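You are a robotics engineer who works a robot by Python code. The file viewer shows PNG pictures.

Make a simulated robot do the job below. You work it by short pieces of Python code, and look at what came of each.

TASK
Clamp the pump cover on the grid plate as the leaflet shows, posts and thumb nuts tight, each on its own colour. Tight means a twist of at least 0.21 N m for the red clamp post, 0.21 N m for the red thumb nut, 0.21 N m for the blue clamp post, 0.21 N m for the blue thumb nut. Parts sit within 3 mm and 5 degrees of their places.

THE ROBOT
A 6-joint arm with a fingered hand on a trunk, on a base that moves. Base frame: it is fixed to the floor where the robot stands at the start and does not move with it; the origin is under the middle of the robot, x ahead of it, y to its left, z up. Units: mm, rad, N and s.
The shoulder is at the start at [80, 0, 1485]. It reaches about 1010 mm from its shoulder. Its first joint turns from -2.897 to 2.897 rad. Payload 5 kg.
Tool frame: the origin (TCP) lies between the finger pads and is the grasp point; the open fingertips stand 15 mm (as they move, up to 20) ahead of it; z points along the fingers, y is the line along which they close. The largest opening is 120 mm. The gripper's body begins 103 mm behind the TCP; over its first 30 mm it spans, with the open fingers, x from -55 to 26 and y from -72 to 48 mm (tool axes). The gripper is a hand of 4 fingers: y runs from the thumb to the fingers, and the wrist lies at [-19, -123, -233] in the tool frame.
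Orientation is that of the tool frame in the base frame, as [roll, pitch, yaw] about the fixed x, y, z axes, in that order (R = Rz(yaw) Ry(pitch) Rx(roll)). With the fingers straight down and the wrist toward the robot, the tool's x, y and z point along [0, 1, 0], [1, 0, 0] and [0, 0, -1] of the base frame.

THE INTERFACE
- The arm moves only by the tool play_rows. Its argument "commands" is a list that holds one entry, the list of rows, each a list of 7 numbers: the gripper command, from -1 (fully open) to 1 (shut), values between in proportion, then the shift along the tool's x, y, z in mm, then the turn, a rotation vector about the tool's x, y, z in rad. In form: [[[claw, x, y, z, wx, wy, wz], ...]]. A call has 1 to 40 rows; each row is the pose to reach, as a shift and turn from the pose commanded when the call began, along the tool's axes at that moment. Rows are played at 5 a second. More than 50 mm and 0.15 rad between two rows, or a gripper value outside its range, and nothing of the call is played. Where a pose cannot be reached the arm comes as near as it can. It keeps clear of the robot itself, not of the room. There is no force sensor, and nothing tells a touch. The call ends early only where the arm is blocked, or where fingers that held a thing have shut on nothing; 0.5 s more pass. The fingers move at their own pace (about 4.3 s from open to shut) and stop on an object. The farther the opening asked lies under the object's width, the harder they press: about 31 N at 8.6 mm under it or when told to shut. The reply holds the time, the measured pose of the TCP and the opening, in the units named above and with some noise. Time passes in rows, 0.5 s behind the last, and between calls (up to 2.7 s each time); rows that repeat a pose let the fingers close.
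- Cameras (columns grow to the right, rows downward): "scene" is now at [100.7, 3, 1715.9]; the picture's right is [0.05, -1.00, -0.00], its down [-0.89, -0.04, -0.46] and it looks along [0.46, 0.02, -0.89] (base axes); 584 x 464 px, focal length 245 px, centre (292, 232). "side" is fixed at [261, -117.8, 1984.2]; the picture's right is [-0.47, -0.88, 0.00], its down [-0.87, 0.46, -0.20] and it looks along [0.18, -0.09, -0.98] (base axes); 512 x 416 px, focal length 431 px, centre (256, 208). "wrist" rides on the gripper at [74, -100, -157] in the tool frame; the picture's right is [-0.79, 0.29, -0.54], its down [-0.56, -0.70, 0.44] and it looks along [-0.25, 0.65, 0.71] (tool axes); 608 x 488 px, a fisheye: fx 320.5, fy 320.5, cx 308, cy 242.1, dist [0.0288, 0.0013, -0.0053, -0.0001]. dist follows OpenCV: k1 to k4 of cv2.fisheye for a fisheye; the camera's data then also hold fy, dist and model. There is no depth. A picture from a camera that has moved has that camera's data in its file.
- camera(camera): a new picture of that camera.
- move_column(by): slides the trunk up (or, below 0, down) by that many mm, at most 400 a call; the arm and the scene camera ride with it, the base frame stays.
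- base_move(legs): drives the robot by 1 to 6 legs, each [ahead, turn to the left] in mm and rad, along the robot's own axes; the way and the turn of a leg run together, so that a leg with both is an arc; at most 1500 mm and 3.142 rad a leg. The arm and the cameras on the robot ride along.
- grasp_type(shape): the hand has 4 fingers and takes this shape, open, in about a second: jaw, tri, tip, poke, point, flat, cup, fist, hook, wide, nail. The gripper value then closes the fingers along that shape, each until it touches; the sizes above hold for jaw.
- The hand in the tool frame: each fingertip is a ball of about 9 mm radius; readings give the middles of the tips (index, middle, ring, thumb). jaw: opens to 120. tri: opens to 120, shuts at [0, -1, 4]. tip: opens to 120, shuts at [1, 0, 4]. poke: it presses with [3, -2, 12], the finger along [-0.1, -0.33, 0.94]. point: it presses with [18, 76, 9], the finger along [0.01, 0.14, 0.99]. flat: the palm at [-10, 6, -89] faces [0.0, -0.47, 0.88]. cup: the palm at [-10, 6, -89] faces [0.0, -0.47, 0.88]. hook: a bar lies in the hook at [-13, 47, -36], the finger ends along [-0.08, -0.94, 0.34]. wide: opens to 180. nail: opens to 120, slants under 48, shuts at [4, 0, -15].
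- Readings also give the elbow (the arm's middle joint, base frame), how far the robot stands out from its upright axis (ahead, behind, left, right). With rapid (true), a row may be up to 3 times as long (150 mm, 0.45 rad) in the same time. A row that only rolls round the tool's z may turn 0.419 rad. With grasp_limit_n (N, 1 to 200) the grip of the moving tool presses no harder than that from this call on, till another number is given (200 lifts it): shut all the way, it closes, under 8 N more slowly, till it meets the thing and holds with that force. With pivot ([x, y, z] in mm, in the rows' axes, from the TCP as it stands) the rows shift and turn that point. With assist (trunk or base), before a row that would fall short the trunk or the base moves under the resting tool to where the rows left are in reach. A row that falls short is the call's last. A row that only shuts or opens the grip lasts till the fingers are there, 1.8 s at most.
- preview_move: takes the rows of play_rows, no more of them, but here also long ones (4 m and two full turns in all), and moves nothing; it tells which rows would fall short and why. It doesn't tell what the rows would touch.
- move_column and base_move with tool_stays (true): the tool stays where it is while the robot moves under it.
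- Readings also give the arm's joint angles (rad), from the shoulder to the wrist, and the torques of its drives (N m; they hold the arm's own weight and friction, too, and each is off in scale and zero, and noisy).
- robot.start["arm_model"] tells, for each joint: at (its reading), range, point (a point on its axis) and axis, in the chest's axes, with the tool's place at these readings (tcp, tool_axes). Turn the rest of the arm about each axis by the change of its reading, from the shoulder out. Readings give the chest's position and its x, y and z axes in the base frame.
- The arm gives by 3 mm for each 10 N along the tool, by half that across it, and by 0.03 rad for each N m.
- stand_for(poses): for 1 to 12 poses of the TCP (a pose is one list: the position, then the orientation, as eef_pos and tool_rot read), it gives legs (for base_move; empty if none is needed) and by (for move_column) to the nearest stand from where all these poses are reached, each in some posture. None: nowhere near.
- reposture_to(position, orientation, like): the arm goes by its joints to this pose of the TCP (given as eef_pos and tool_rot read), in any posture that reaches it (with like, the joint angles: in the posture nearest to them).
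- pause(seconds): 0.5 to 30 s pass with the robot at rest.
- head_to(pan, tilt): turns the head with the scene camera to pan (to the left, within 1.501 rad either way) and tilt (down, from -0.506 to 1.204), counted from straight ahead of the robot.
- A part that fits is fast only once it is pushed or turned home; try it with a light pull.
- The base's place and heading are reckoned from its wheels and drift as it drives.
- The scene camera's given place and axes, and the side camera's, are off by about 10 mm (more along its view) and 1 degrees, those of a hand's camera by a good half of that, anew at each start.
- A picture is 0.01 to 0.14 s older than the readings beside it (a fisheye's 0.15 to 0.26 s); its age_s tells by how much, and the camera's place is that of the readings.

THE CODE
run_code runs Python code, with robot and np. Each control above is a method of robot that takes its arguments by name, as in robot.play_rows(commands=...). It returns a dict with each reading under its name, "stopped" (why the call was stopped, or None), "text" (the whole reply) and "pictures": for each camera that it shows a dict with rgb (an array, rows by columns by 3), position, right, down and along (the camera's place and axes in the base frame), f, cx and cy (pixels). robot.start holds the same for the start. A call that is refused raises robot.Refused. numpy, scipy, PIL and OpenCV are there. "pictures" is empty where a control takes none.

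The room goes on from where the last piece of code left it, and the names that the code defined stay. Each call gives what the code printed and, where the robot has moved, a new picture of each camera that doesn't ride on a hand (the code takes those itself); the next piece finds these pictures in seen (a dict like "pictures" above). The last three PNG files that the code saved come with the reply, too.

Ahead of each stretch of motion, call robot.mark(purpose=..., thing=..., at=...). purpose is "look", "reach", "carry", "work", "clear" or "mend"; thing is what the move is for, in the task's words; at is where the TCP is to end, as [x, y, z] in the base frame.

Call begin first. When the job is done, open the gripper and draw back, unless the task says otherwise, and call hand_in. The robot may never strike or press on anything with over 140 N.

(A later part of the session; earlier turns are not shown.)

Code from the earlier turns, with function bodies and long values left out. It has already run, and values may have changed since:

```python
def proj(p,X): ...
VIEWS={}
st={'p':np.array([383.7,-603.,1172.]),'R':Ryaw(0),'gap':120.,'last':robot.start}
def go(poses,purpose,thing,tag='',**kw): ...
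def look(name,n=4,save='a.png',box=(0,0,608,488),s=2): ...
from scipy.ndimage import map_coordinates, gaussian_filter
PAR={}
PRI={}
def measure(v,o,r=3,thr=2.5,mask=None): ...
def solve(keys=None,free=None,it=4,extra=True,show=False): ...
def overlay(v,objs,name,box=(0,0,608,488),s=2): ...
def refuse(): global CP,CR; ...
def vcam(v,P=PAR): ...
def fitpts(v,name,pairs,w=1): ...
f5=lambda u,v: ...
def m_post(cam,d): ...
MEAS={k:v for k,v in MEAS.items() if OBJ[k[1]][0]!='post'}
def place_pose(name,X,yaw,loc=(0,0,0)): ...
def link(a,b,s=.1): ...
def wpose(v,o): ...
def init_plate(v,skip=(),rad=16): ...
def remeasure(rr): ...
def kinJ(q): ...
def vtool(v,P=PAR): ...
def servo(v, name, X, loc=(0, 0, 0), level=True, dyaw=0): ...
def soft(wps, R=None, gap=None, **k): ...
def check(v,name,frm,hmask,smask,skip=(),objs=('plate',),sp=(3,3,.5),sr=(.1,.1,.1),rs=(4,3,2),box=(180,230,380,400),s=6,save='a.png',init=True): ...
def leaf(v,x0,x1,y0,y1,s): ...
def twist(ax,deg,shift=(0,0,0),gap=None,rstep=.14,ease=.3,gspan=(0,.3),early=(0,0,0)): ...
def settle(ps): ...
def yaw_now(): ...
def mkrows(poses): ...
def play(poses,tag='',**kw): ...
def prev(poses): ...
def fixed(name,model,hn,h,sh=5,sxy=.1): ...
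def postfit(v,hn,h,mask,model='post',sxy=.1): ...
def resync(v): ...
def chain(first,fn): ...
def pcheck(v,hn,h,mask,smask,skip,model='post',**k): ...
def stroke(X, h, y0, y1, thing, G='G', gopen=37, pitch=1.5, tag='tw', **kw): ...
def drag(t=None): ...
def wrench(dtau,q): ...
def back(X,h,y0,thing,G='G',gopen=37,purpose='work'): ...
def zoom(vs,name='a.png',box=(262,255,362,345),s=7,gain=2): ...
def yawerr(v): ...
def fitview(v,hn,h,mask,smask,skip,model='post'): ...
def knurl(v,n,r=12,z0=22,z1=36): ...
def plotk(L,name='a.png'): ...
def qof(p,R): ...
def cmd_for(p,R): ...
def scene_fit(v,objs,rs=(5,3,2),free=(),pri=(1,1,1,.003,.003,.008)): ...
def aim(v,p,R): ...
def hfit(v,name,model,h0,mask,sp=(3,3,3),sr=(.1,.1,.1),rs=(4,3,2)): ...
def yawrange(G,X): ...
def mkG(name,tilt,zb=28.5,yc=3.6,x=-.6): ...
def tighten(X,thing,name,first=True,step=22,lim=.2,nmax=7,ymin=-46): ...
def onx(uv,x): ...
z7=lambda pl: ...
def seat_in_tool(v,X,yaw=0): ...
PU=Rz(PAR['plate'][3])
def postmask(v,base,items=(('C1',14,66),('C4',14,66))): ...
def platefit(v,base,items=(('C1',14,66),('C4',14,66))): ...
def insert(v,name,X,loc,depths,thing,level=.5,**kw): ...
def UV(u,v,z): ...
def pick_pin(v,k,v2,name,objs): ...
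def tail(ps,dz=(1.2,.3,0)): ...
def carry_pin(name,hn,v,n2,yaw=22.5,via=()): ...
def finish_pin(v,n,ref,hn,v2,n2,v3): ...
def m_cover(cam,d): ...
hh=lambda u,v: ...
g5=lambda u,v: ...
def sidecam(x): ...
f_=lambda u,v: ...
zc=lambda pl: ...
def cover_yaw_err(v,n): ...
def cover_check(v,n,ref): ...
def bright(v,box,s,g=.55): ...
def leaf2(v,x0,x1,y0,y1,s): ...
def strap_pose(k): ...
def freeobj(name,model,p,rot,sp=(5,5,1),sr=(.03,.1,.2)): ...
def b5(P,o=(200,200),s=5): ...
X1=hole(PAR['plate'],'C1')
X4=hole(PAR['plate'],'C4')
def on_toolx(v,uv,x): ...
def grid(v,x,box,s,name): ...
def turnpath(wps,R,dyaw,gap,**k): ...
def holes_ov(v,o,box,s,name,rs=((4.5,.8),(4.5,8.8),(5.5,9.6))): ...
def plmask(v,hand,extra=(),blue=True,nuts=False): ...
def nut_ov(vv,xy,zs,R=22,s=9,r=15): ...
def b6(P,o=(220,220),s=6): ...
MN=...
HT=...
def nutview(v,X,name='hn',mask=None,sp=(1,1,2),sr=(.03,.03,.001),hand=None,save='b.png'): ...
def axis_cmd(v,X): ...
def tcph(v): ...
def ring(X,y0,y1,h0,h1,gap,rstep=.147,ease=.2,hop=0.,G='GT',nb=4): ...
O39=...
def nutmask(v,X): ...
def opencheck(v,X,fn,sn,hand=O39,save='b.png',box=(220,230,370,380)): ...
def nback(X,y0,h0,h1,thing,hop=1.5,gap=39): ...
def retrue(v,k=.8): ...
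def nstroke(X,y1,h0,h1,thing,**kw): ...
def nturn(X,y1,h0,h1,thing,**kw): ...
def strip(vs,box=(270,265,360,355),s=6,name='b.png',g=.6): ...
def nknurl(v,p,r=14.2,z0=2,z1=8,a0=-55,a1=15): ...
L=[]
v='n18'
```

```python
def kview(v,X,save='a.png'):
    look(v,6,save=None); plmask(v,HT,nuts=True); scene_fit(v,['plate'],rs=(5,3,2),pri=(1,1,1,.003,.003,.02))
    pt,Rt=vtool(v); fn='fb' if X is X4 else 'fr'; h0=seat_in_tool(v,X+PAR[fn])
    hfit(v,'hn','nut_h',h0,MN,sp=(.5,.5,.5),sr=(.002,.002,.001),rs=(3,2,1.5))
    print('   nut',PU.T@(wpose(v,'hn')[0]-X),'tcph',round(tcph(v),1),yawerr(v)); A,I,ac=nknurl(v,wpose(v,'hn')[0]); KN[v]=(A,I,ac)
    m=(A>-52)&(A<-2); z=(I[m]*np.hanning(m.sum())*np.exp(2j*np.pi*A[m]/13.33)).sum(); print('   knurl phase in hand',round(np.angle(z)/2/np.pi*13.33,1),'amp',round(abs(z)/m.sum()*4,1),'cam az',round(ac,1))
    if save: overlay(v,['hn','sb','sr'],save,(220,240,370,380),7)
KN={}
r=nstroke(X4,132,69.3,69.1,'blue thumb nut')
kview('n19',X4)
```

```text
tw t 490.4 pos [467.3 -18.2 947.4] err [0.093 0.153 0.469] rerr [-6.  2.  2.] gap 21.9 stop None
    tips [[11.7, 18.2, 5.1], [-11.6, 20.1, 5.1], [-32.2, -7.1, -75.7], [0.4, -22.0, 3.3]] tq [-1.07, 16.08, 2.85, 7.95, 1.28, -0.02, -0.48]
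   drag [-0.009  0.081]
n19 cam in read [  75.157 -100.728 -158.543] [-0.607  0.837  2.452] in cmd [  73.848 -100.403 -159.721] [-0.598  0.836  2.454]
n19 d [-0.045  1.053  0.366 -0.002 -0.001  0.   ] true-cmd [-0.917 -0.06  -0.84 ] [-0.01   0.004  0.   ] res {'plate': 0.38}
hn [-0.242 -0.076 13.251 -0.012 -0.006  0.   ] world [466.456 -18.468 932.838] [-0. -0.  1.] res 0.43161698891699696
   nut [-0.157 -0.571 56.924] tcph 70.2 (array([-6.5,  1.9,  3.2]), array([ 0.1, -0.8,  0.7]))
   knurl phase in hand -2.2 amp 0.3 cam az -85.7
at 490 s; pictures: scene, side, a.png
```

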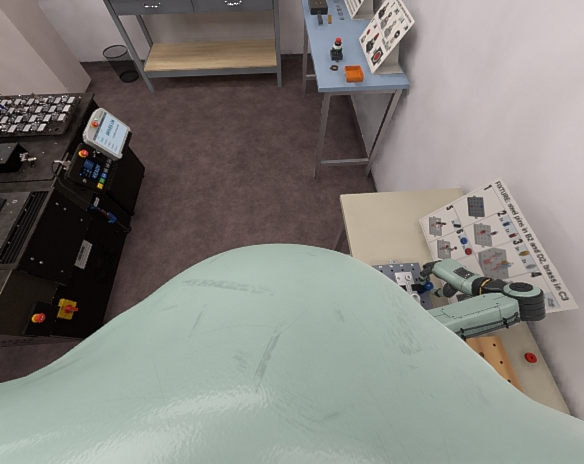

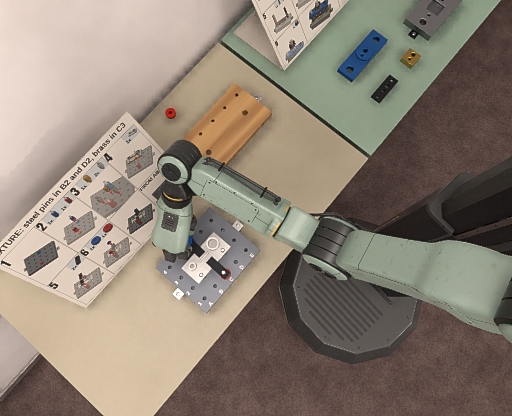

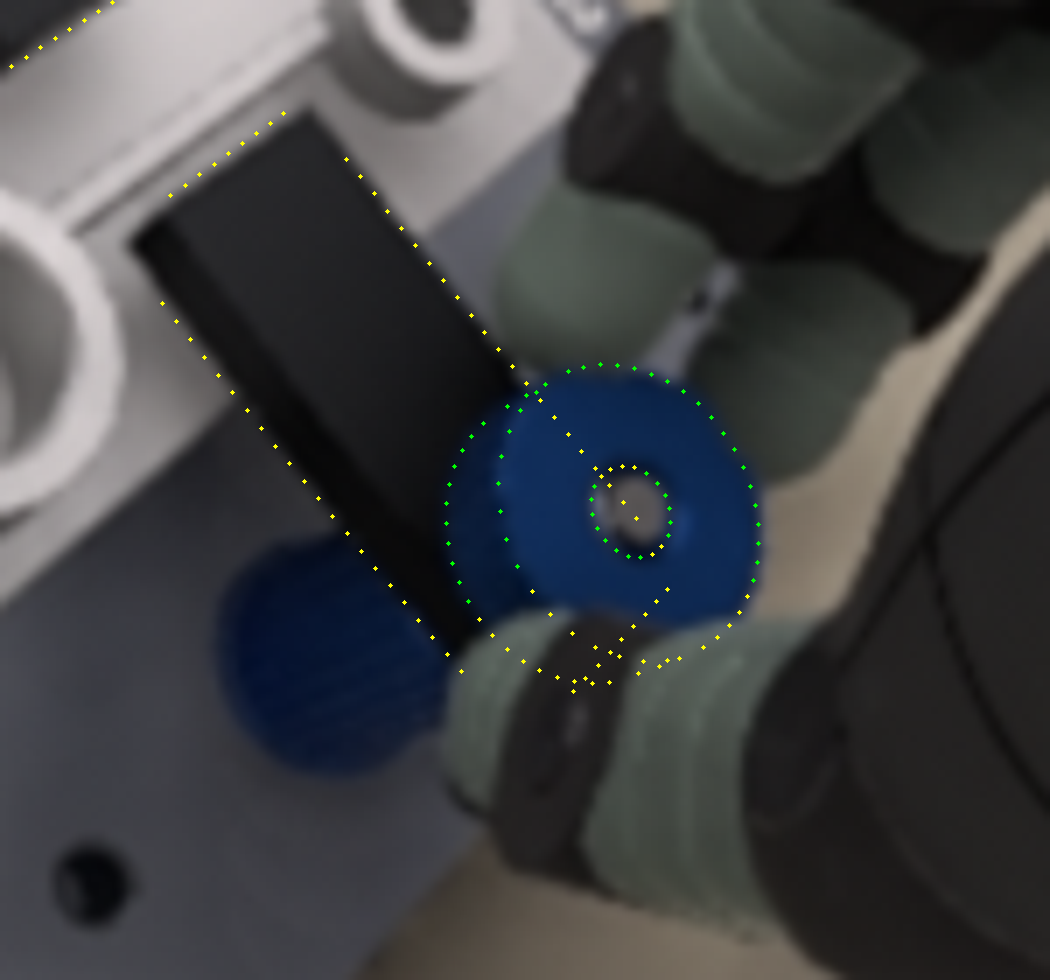

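```python
r=nturn(X4,98.5,69.1,69.0,'blue thumb nut')
kview('n20',X4); plotk([KN[k][:2] for k in ('n19','n20')],'c.png'); strip(['n19','n20'],s=8)
```

```text
tw t 491.9 pos [465.8 -19.2 946.9] err [-0.855 -1.039  0.097] rerr [-7.  5.  3.] gap 22.7 stop None
    tips [[10.3, 18.3, 5.5], [-12.2, 20.0, 4.8], [-33.5, -5.9, -78.6], [0.4, -22.0, 3.3]] tq [0.0, 13.96, 2.12, 8.58, 1.41, 0.49, -0.43]
   drag [-0.033  0.075]
n20 cam in read [  73.539  -99.636 -158.162] [-0.61   0.838  2.456] in cmd [  73.307  -99.852 -159.252] [-0.599  0.834  2.458]
n20 d [-0.115  1.139  0.921 -0.004 -0.     0.004] true-cmd [-1.379 -0.347 -0.763] [-0.011  0.007  0.003] res {'plate': 0.39}
hn [-0.847  0.432 13.456 -0.012 -0.01  -0.   ] world [465.921 -18.099 932.572] [-0.001 -0.     1.   ] res 0.26787730392128706
   nut [-0.514 -0.028 56.657] tcph 70.1 (array([-6.7,  4.8,  2. ]), array([-0.5, -1.2,  0.2]))
   knurl phase in hand -6.2 amp 2.3 cam az -119.4
at 492 s; pictures: scene, side, a.png, c.png, b.png
```

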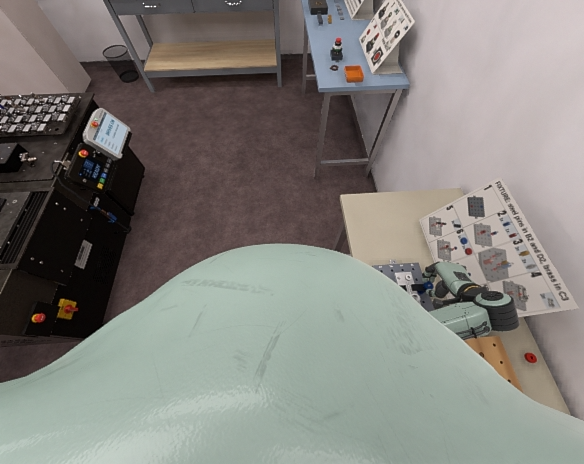

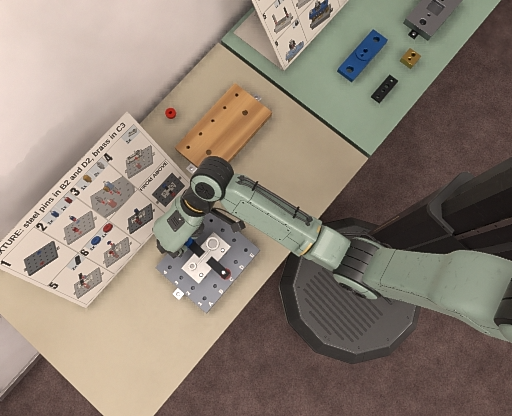

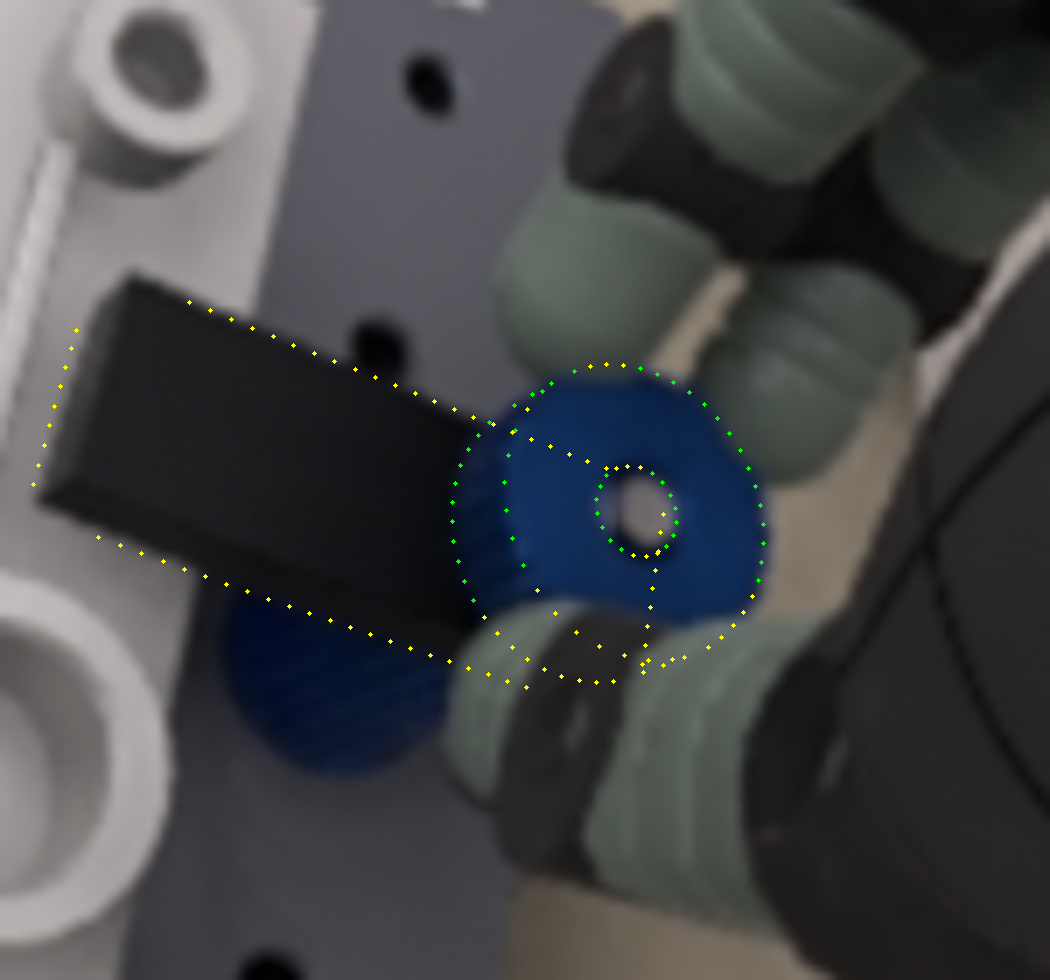

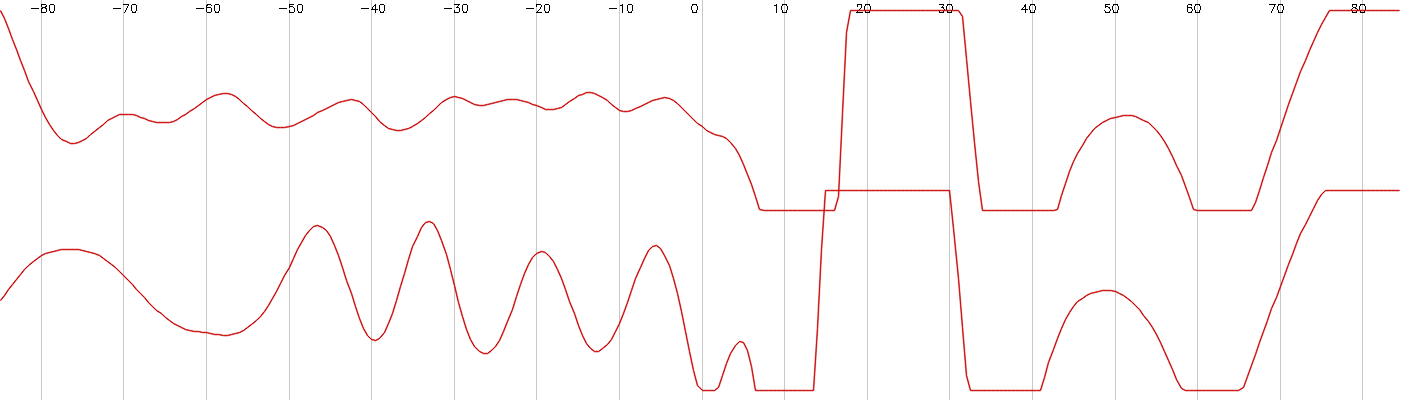

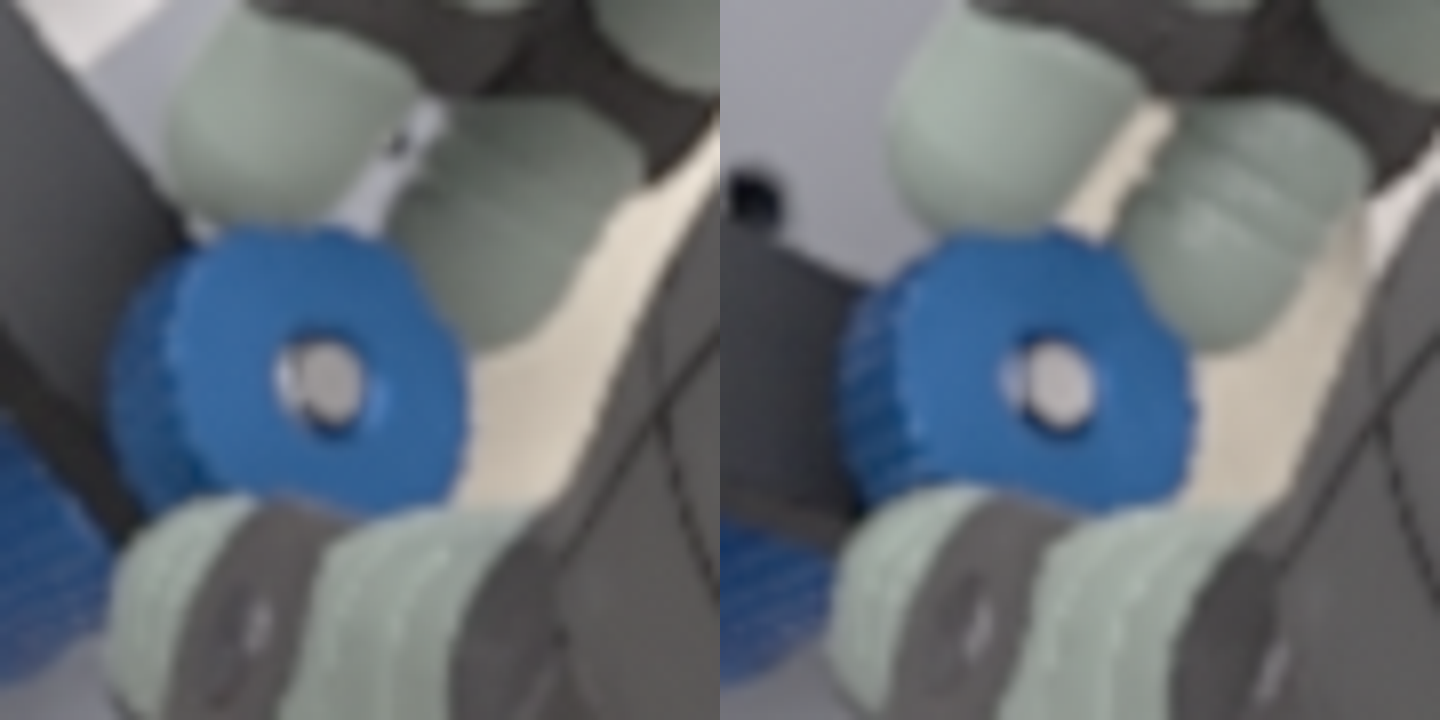

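```python
r=nturn(X4,65,69.0,68.9,'blue thumb nut')
kview('n21',X4); plotk([KN[k][:2] for k in ('n20','n21')],'c.png'); strip(['n20','n21'],s=8)
```

```text
tw t 493.5 pos [464.6 -17.  947.7] err [-1.782  0.756  1.017] rerr [-8. -2. -0.] gap 22.6 stop None
    tips [[10.3, 18.3, 5.5], [-12.0, 21.5, 5.1], [-33.5, -5.9, -78.6], [0.1, -20.6, 3.0]] tq [-0.14, 12.51, 2.47, 9.81, -0.03, 1.11, -0.4]
   drag [-0.023  0.143]
n21 cam in read [  74.022 -100.333 -158.59 ] [-0.607  0.841  2.454] in cmd [  76.787  -99.33  -159.883] [-0.611  0.83   2.453]
n21 d [ 0.476  0.167 -0.062  0.004  0.001  0.003] true-cmd [-2.324  0.342 -0.578] [-0.003  0.002  0.001] res {'plate': 0.3}
hn [-1.786  0.257 13.549 -0.004 -0.003 -0.   ] world [465.735 -17.943 932.55 ] [-0.001 -0.     1.   ] res 0.33580930680830723
   nut [-0.628  0.186 56.636] tcph 70.2 (array([-7.3, -1.4, -0.2]), array([-2.1,  0.5,  1.3]))
   knurl phase in hand 3.6 amp 1.7 cam az -153.6
at 494 s; pictures: scene, side, a.png, c.png, b.png
```

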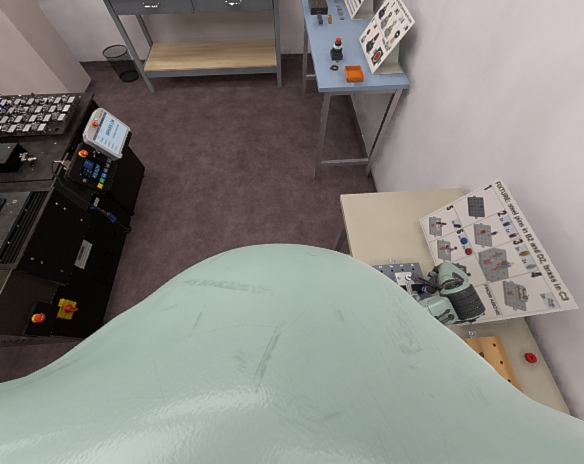

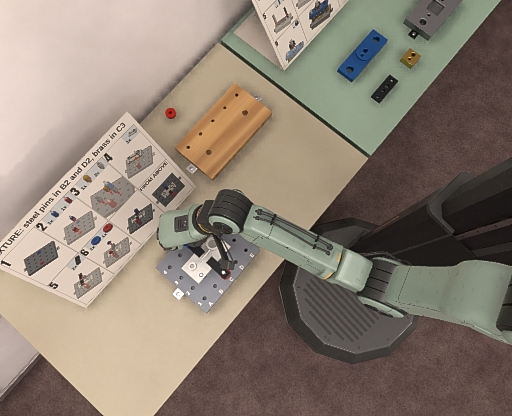

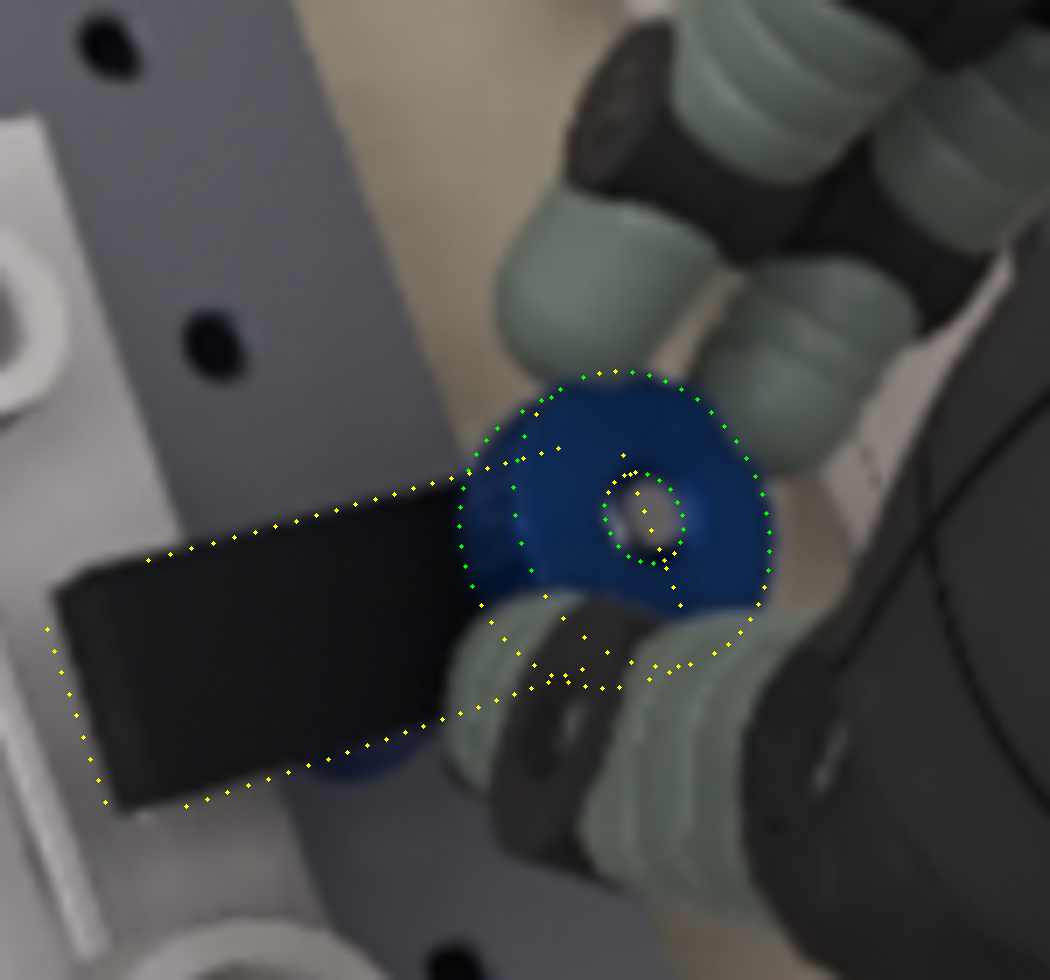

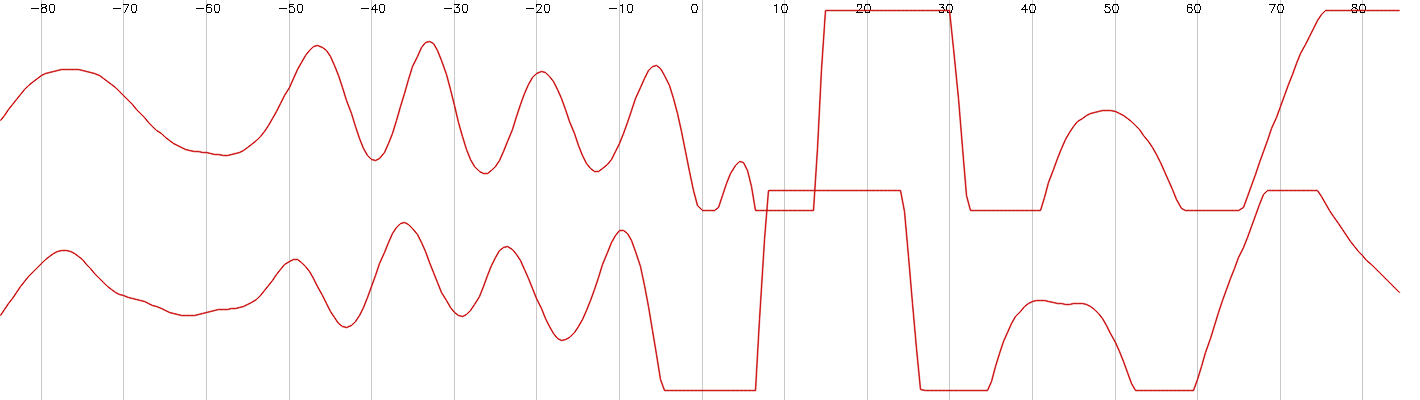

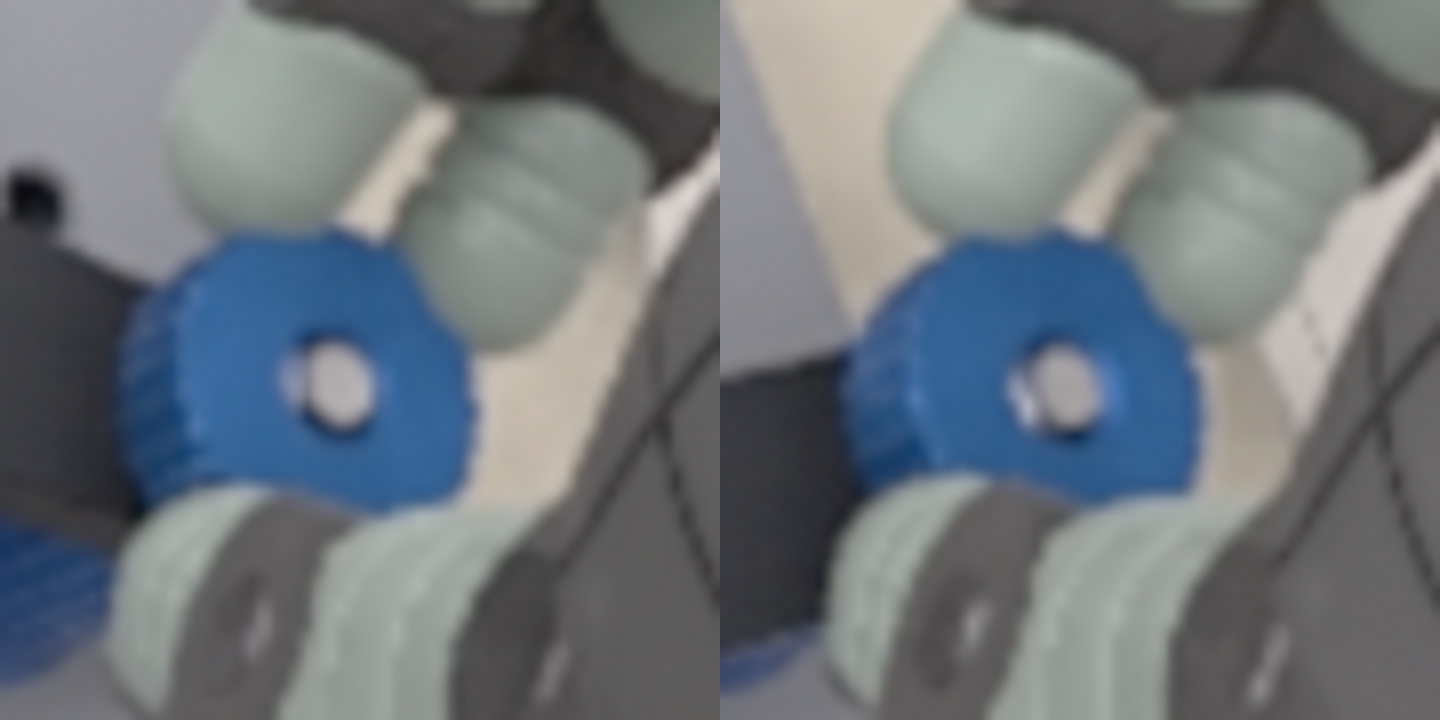

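```python
ps=[(st['p'],st['R'],39)]+settle(ring(X4,yaw_now(),133,68.9,65.0,39,hop=1.0))
r=go(ps,'work','blue thumb nut','back')
v='n22'; look(v,8,save=None); opencheck(v,X4,'fb','sb'); print(yawerr(v))
def kworld(v,X,fn):
    A,I,ac=nknurl(v,X+PAR[fn]); KN[v]=(A,I,ac); return A+ac,I
plotk([kworld('n22',X4,'fb')]+[(KN[k][0]+KN[k][2],KN[k][1]) for k in ('n21','n20')]+[kworld('n18',X4,'fb')],'c.png')
```

```text
back t 497.1 pos [466.4 -18.4 942.6] err [-0.839 -0.062 -0.235] rerr [-1. -0. -2.] gap 39.7 stop None
    tips [[11.1, 28.4, 5.4], [-10.5, 29.6, 4.5], [-32.9, -7.4, -65.5], [-0.5, -30.3, 3.3]] tq [0.15, 16.26, 1.7, 7.72, 1.41, -0.02, -0.31]
n22 cam in read [  72.937 -100.34  -158.622] [-0.609  0.841  2.451] in cmd [  73.695  -99.527 -158.517] [-0.609  0.84   2.453]
n22 d [-0.401  0.615  0.63  -0.002 -0.     0.002] true-cmd [-1.679  0.368 -1.084] [-0.004  0.003 -0.002] res {'plate': 0.32}
nut [-0.097 -0.251 56.487] in tool [-0.486 -0.598  9.347] tcph 65.8 tilt [-0.004 -0.006] | strap [ 1.291 -0.222 41.352] -2.5
(array([-0.3,  0.3, -1. ]), array([-0.3,  0.1,  0.2]))
at 497 s; pictures: scene, side, b.png, c.png
```

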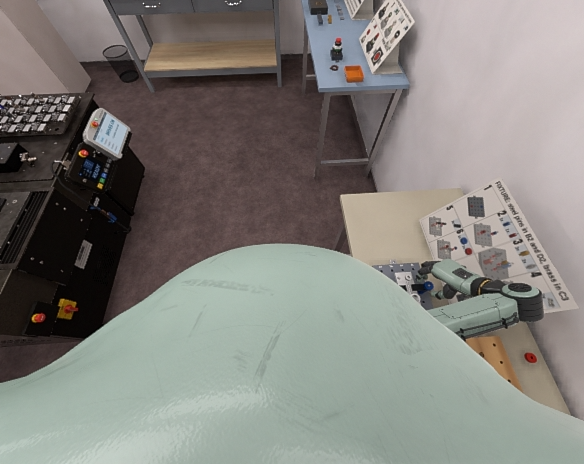

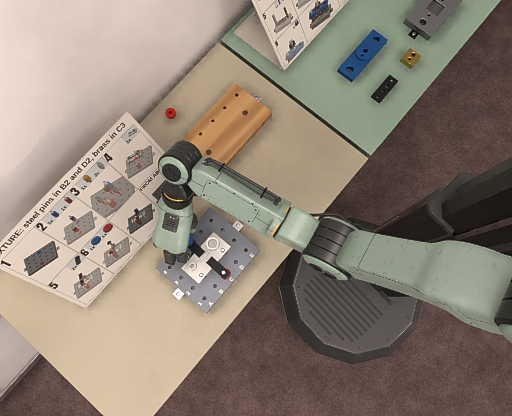

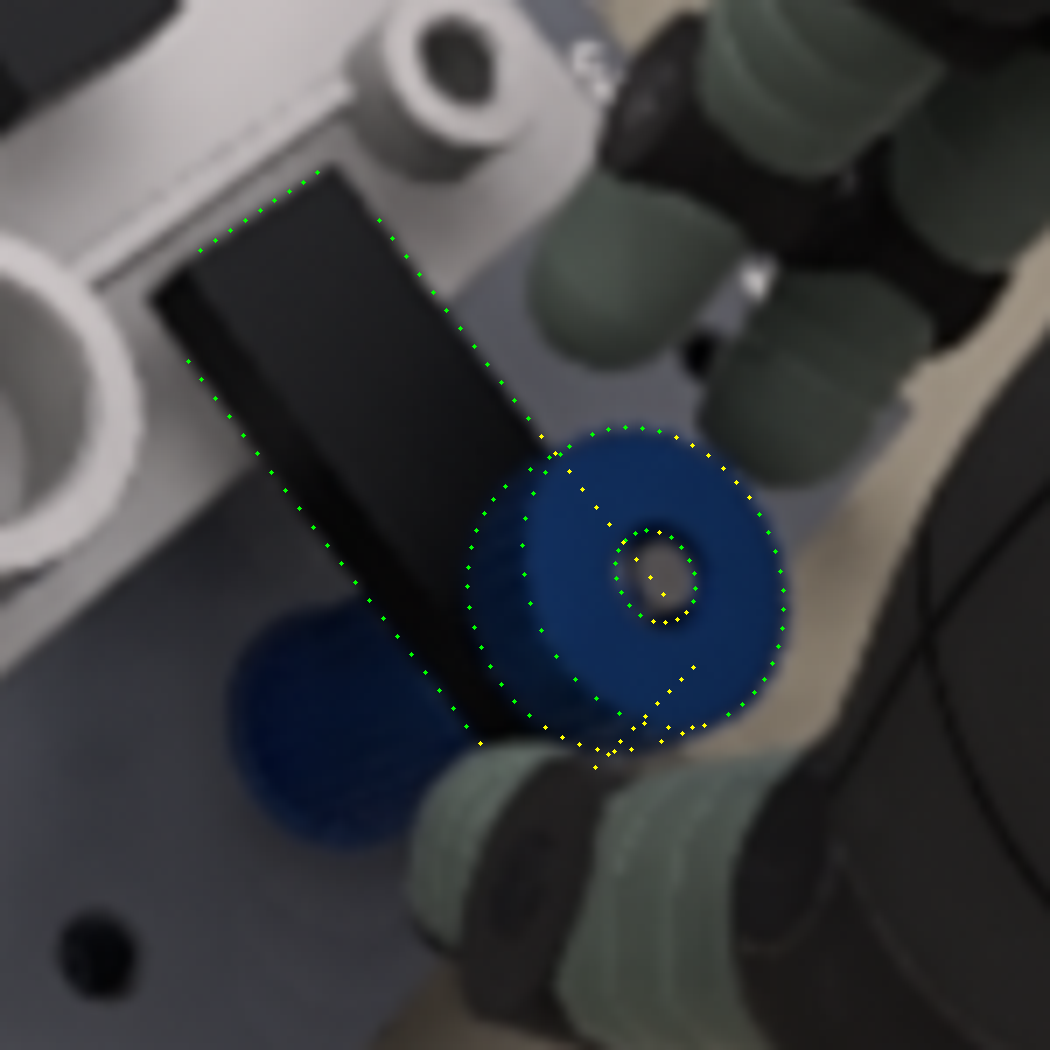

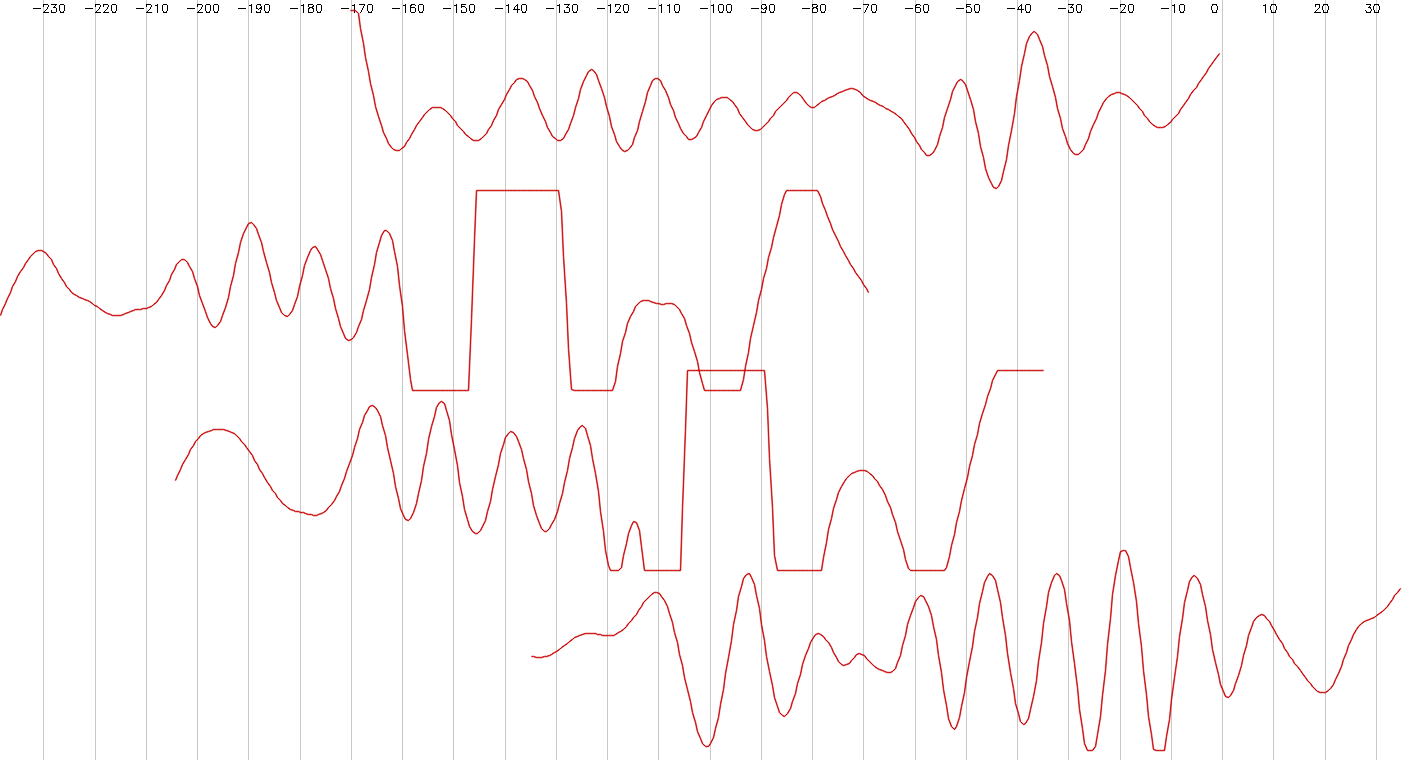

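```python
def strapfit(v,sn,X,hand,show=True):
    PRI[sn][1][:]=[1,1,.2,.003,.003,.2]; mm=hand*nutmask(v,X)
    for rr in (4,2,1.5):
        measure(v,sn,rr,mask=mm)
        if (v,sn) in MEAS: solve([(v,sn)],[sn],extra=False)
    a=(np.degrees(PAR[sn][5]-PAR['plate'][3])+90)%180-90; po,Ro=wpose(v,sn)
    print(v,sn,PU.T@(PAR[sn][:3]-X),'angle',round(a,2),'nose v',round((PU.T@(po+Ro[:,0]*50-X))[1],2),'n',len(MEAS[v,sn][0]) if (v,sn) in MEAS else 0); return a
for vv,hm in (('n4',HT),('n5',HT),('n6',HT),('n14',O39),('n15',HT),('n18',O39),('n19',HT),('n20',HT),('n21',HT),('n22',O39)): strapfit(vv,'sb',X4,hm)
for vv in ('n4','n22'): strapfit(vv,'sr',X1,HT)
```

```text
n4 sb [-0.425  0.056 41.358] angle 0.87 nose v -0.7 n 41
n5 sb [-0.331  0.399 41.383] angle 1.15 nose v -0.61 n 37
n6 sb [ 1.739  0.435 41.366] angle 0.72 nose v -0.2 n 37
n14 sb [ 1.491  0.326 41.38 ] angle 1.14 nose v -0.67 n 29
n15 sb [ 1.64  -0.617 41.414] angle -0.26 nose v -0.39 n 31
n18 sb [ 0.713 -0.12  41.383] angle -1.39 nose v 1.09 n 29
n19 sb [ 1.247 -0.156 41.36 ] angle -2.28 nose v 1.83 n 35
n20 sb [ 1.511 -0.675 41.424] angle -2.83 nose v 1.79 n 34
n21 sb [ 1.681 -0.654 41.382] angle -2.97 nose v 1.94 n 33
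n22 sb [ 1.304 -0.2   41.338] angle -2.5 nose v 1.98 n 42
n4 sr [-1.461  1.017 41.205] angle -1.54 nose v -0.33 n 42
n22 sr [-1.278  1.258 41.18 ] angle -1.41 nose v 0.03 n 40
at 497 s; pictures: none, as the robot has not moved
```

```python
retrue('n22',.6)
p,R=cmd_for(*place_pose('GT',X4+[0,0,64.7],133))
ps=chain([(p,R,39),(p,R,0)],lambda:settle(ring(X4,133,115,64.7,64.6,0,rstep=.11,ease=0)))
r=go(ps,'work','blue thumb nut','tight',grasp_limit_n=200); print(drag())
kview('n23',X4); strapfit('n23','sb',X4,HT)
```

```text
tight t 499.8 pos [465.7 -19.  942.4] err [-1.22  -0.719 -0.018] rerr [1. 2. 3.] gap 16.7 stop None
    tips [[11.2, 16.4, 4.8], [-13.3, 18.7, 5.7], [-32.8, -5.9, -77.3], [-4.3, -19.5, 3.5]] tq [-0.52, 15.12, 2.34, 8.83, 0.96, 0.57, -0.24]
[0.087 0.094]
n23 cam in read [  73.656 -100.59  -157.767] [-0.608  0.838  2.451] in cmd [  74.468 -101.241 -157.692] [-0.605  0.842  2.449]
n23 d [-0.273  0.87   0.851 -0.002  0.001  0.002] true-cmd [-2.017 -0.573 -1.136] [-0.002  0.005  0.002] res {'plate': 0.32}
hn [-1.439 -0.163  8.472 -0.008 -0.    -0.   ] world [466.212 -18.409 932.798] [-0.    -0.001  1.   ] res 0.3866049055933092
   nut [-0.36  -0.425 56.884] tcph 65.4 (array([0.9, 2. , 4.1]), array([-0.9, -1.1, -0.1]))
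   knurl phase in hand 5.0 amp 1.1 cam az -103.0
n23 sb [ 1.724 -0.565 41.348] angle -3.07 nose v 2.11 n 34
at 500 s; pictures: scene, side, a.png
```

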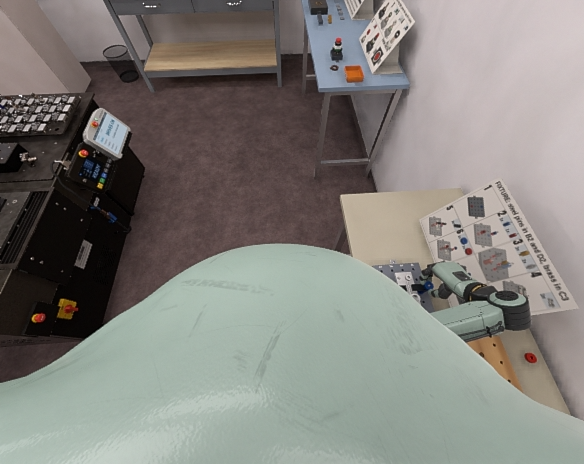

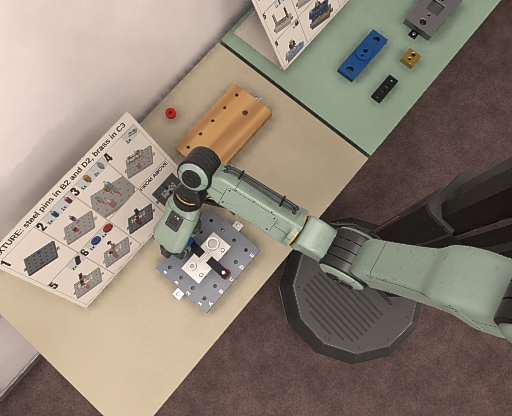

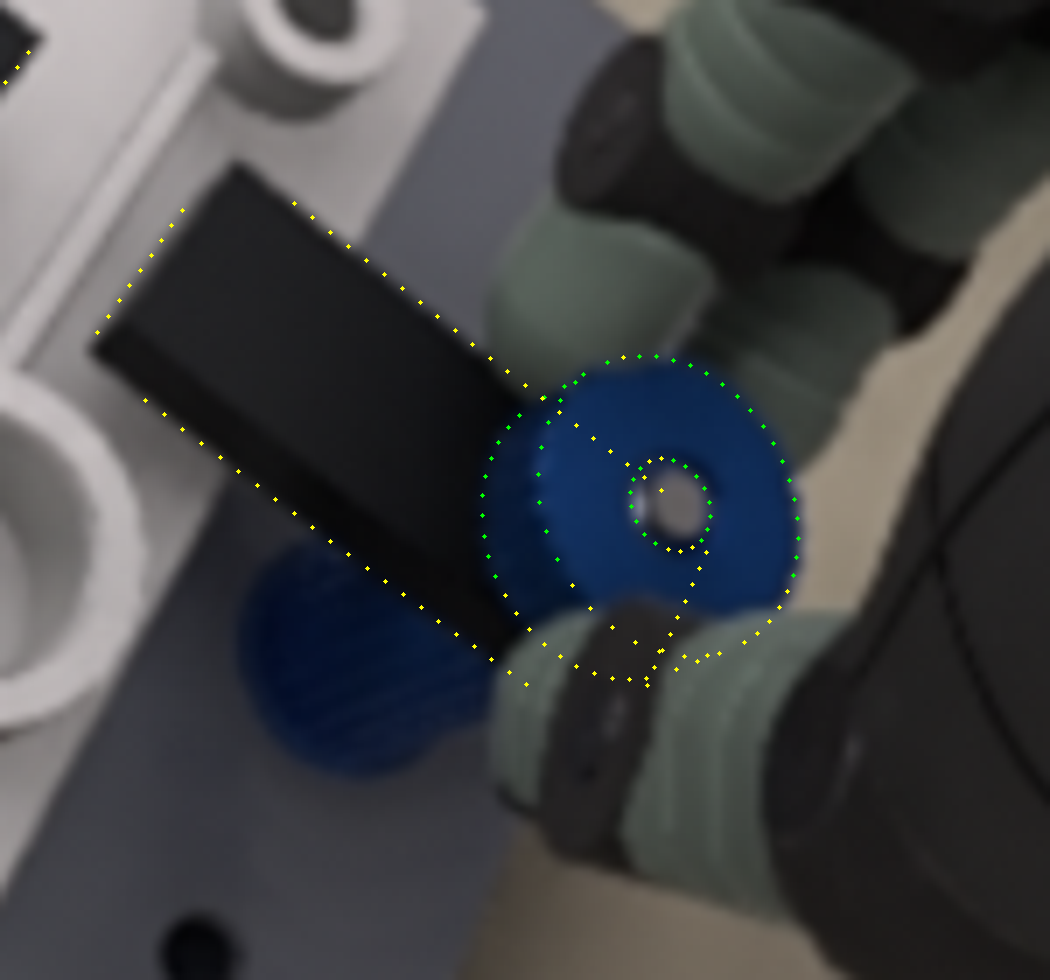

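```python
def tstep(X,y1,h,thing):
    r=go(settle(ring(X,yaw_now(),y1,h,h,0,rstep=.11,ease=0)),'work',thing,'tight'); print('   drag',drag())
tstep(X4,99,64.6,'blue thumb nut')
kview('n24',X4); strapfit('n24','sb',X4,HT)
plotk([kworld('n22',X4,'fb')]+[(KN[k][0]+KN[k][2],KN[k][1]) for k in ('n20','n23','n24')],'c.png')
```

```text
tight t 500.8 pos [465.6 -17.8 942.2] err [-1.076  0.35  -0.207] rerr [-1.  1.  5.] gap 16.7 stop None
    tips [[13.0, 14.6, 5.3], [-13.3, 18.7, 5.7], [-33.3, -5.1, -78.2], [-3.5, -19.9, 3.4]] tq [-0.17, 15.01, 2.32, 8.29, 1.23, 0.8, -0.22]
   drag [0.091 0.155]
n24 cam in read [  72.607 -102.301 -157.222] [-0.608  0.839  2.452] in cmd [  72.932 -102.054 -157.149] [-0.604  0.839  2.448]
n24 d [-0.29   0.787  1.184 -0.004  0.     0.023] true-cmd [-1.33  -0.441 -1.273] [-0.005  0.004  0.026] res {'plate': 0.34}
hn [-0.598  0.256  8.451 -0.008 -0.005  0.   ] world [465.836 -18.274 932.678] [-0.001 -0.001  1.   ] res 0.29720741791241734
   nut [-0.658 -0.158 56.764] tcph 65.2 (array([-0.9,  0.6,  6.2]), array([-0.2, -0.9, -0.6]))
   knurl phase in hand 5.6 amp 1.2 cam az -117.5
n24 sb [ 1.428 -0.624 41.409] angle -3.15 nose v 2.12 n 34
at 501 s; pictures: scene, side, a.png, c.png
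```

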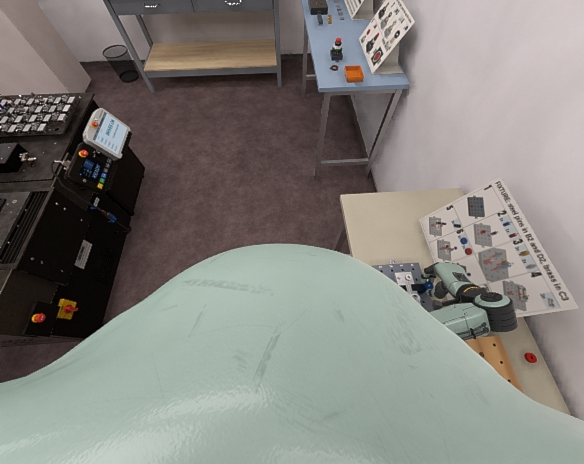

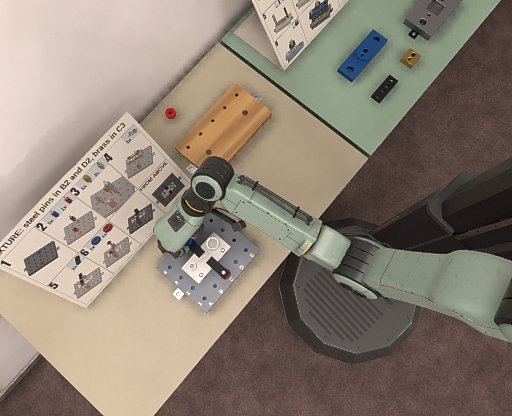

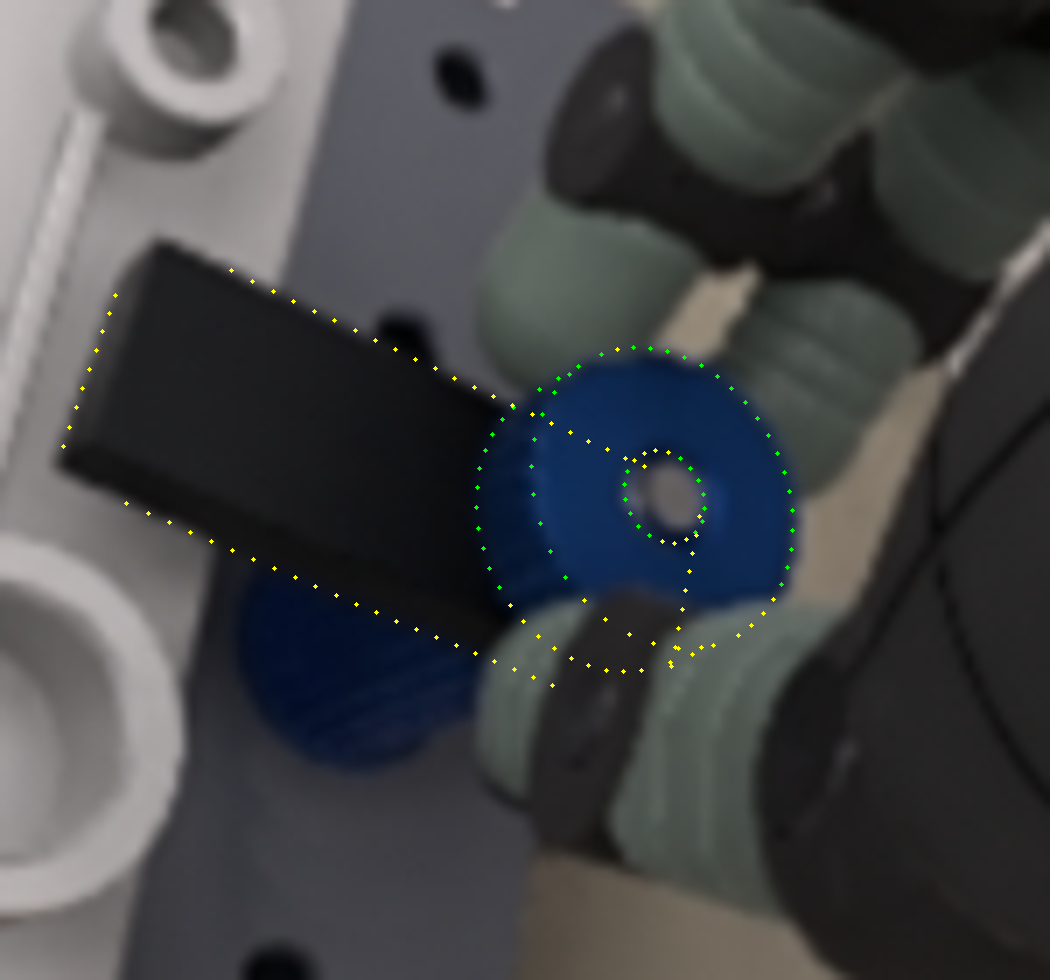

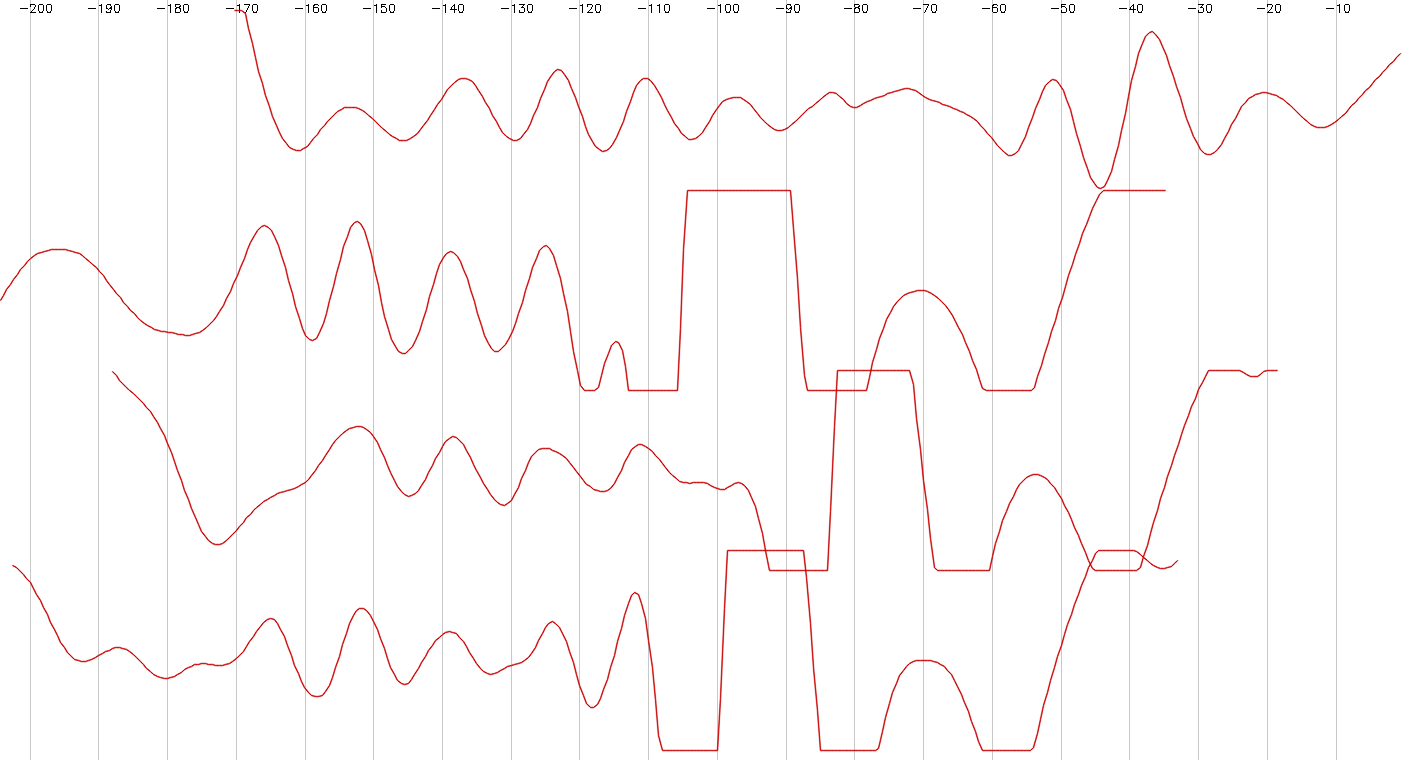

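```python
tstep(X4,80,64.6,'blue thumb nut')
kview('n25',X4); strapfit('n25','sb',X4,HT)
plotk([(KN[k][0]+KN[k][2],KN[k][1]) for k in ('n20','n21','n24','n25')],'c.png'); strip(['n23','n24','n25'],s=6)
```

```text
tight t 502.1 pos [464.6 -17.8 943.3] err [-1.873  0.131  0.903] rerr [-3.  5. 13.] gap 16.7 stop None
    tips [[11.4, 15.6, 4.4], [-13.3, 18.7, 5.7], [-33.3, -5.1, -78.2], [-3.5, -19.9, 3.4]] tq [1.16, 12.18, 2.13, 8.97, 0.1, 0.9, -0.26]
   drag [0.069 0.125]
n25 cam in read [  73.249  -99.545 -156.734] [-0.61   0.837  2.454] in cmd [  73.099 -100.173 -158.284] [-0.596  0.835  2.445]
n25 d [ 0.39  -0.127  0.307 -0.001  0.     0.013] true-cmd [-1.793 -0.604 -1.303] [-0.005  0.007  0.023] res {'plate': 0.33}
hn [-1.142  0.441  8.27  -0.01  -0.006  0.   ] world [465.794 -18.297 932.811] [-0.001 -0.001  1.   ] res 0.3593537836970467
   nut [-0.706 -0.163 56.897] tcph 65.2 (array([-3.3,  4.5, 12.9]), array([-1.4, -0.1,  0.3]))
   knurl phase in hand -3.1 amp 1.4 cam az -136.7
n25 sb [ 1.654 -0.858 41.453] angle -3.31 nose v 2.03 n 32
at 502 s; pictures: scene, side, a.png, c.png, b.png
```

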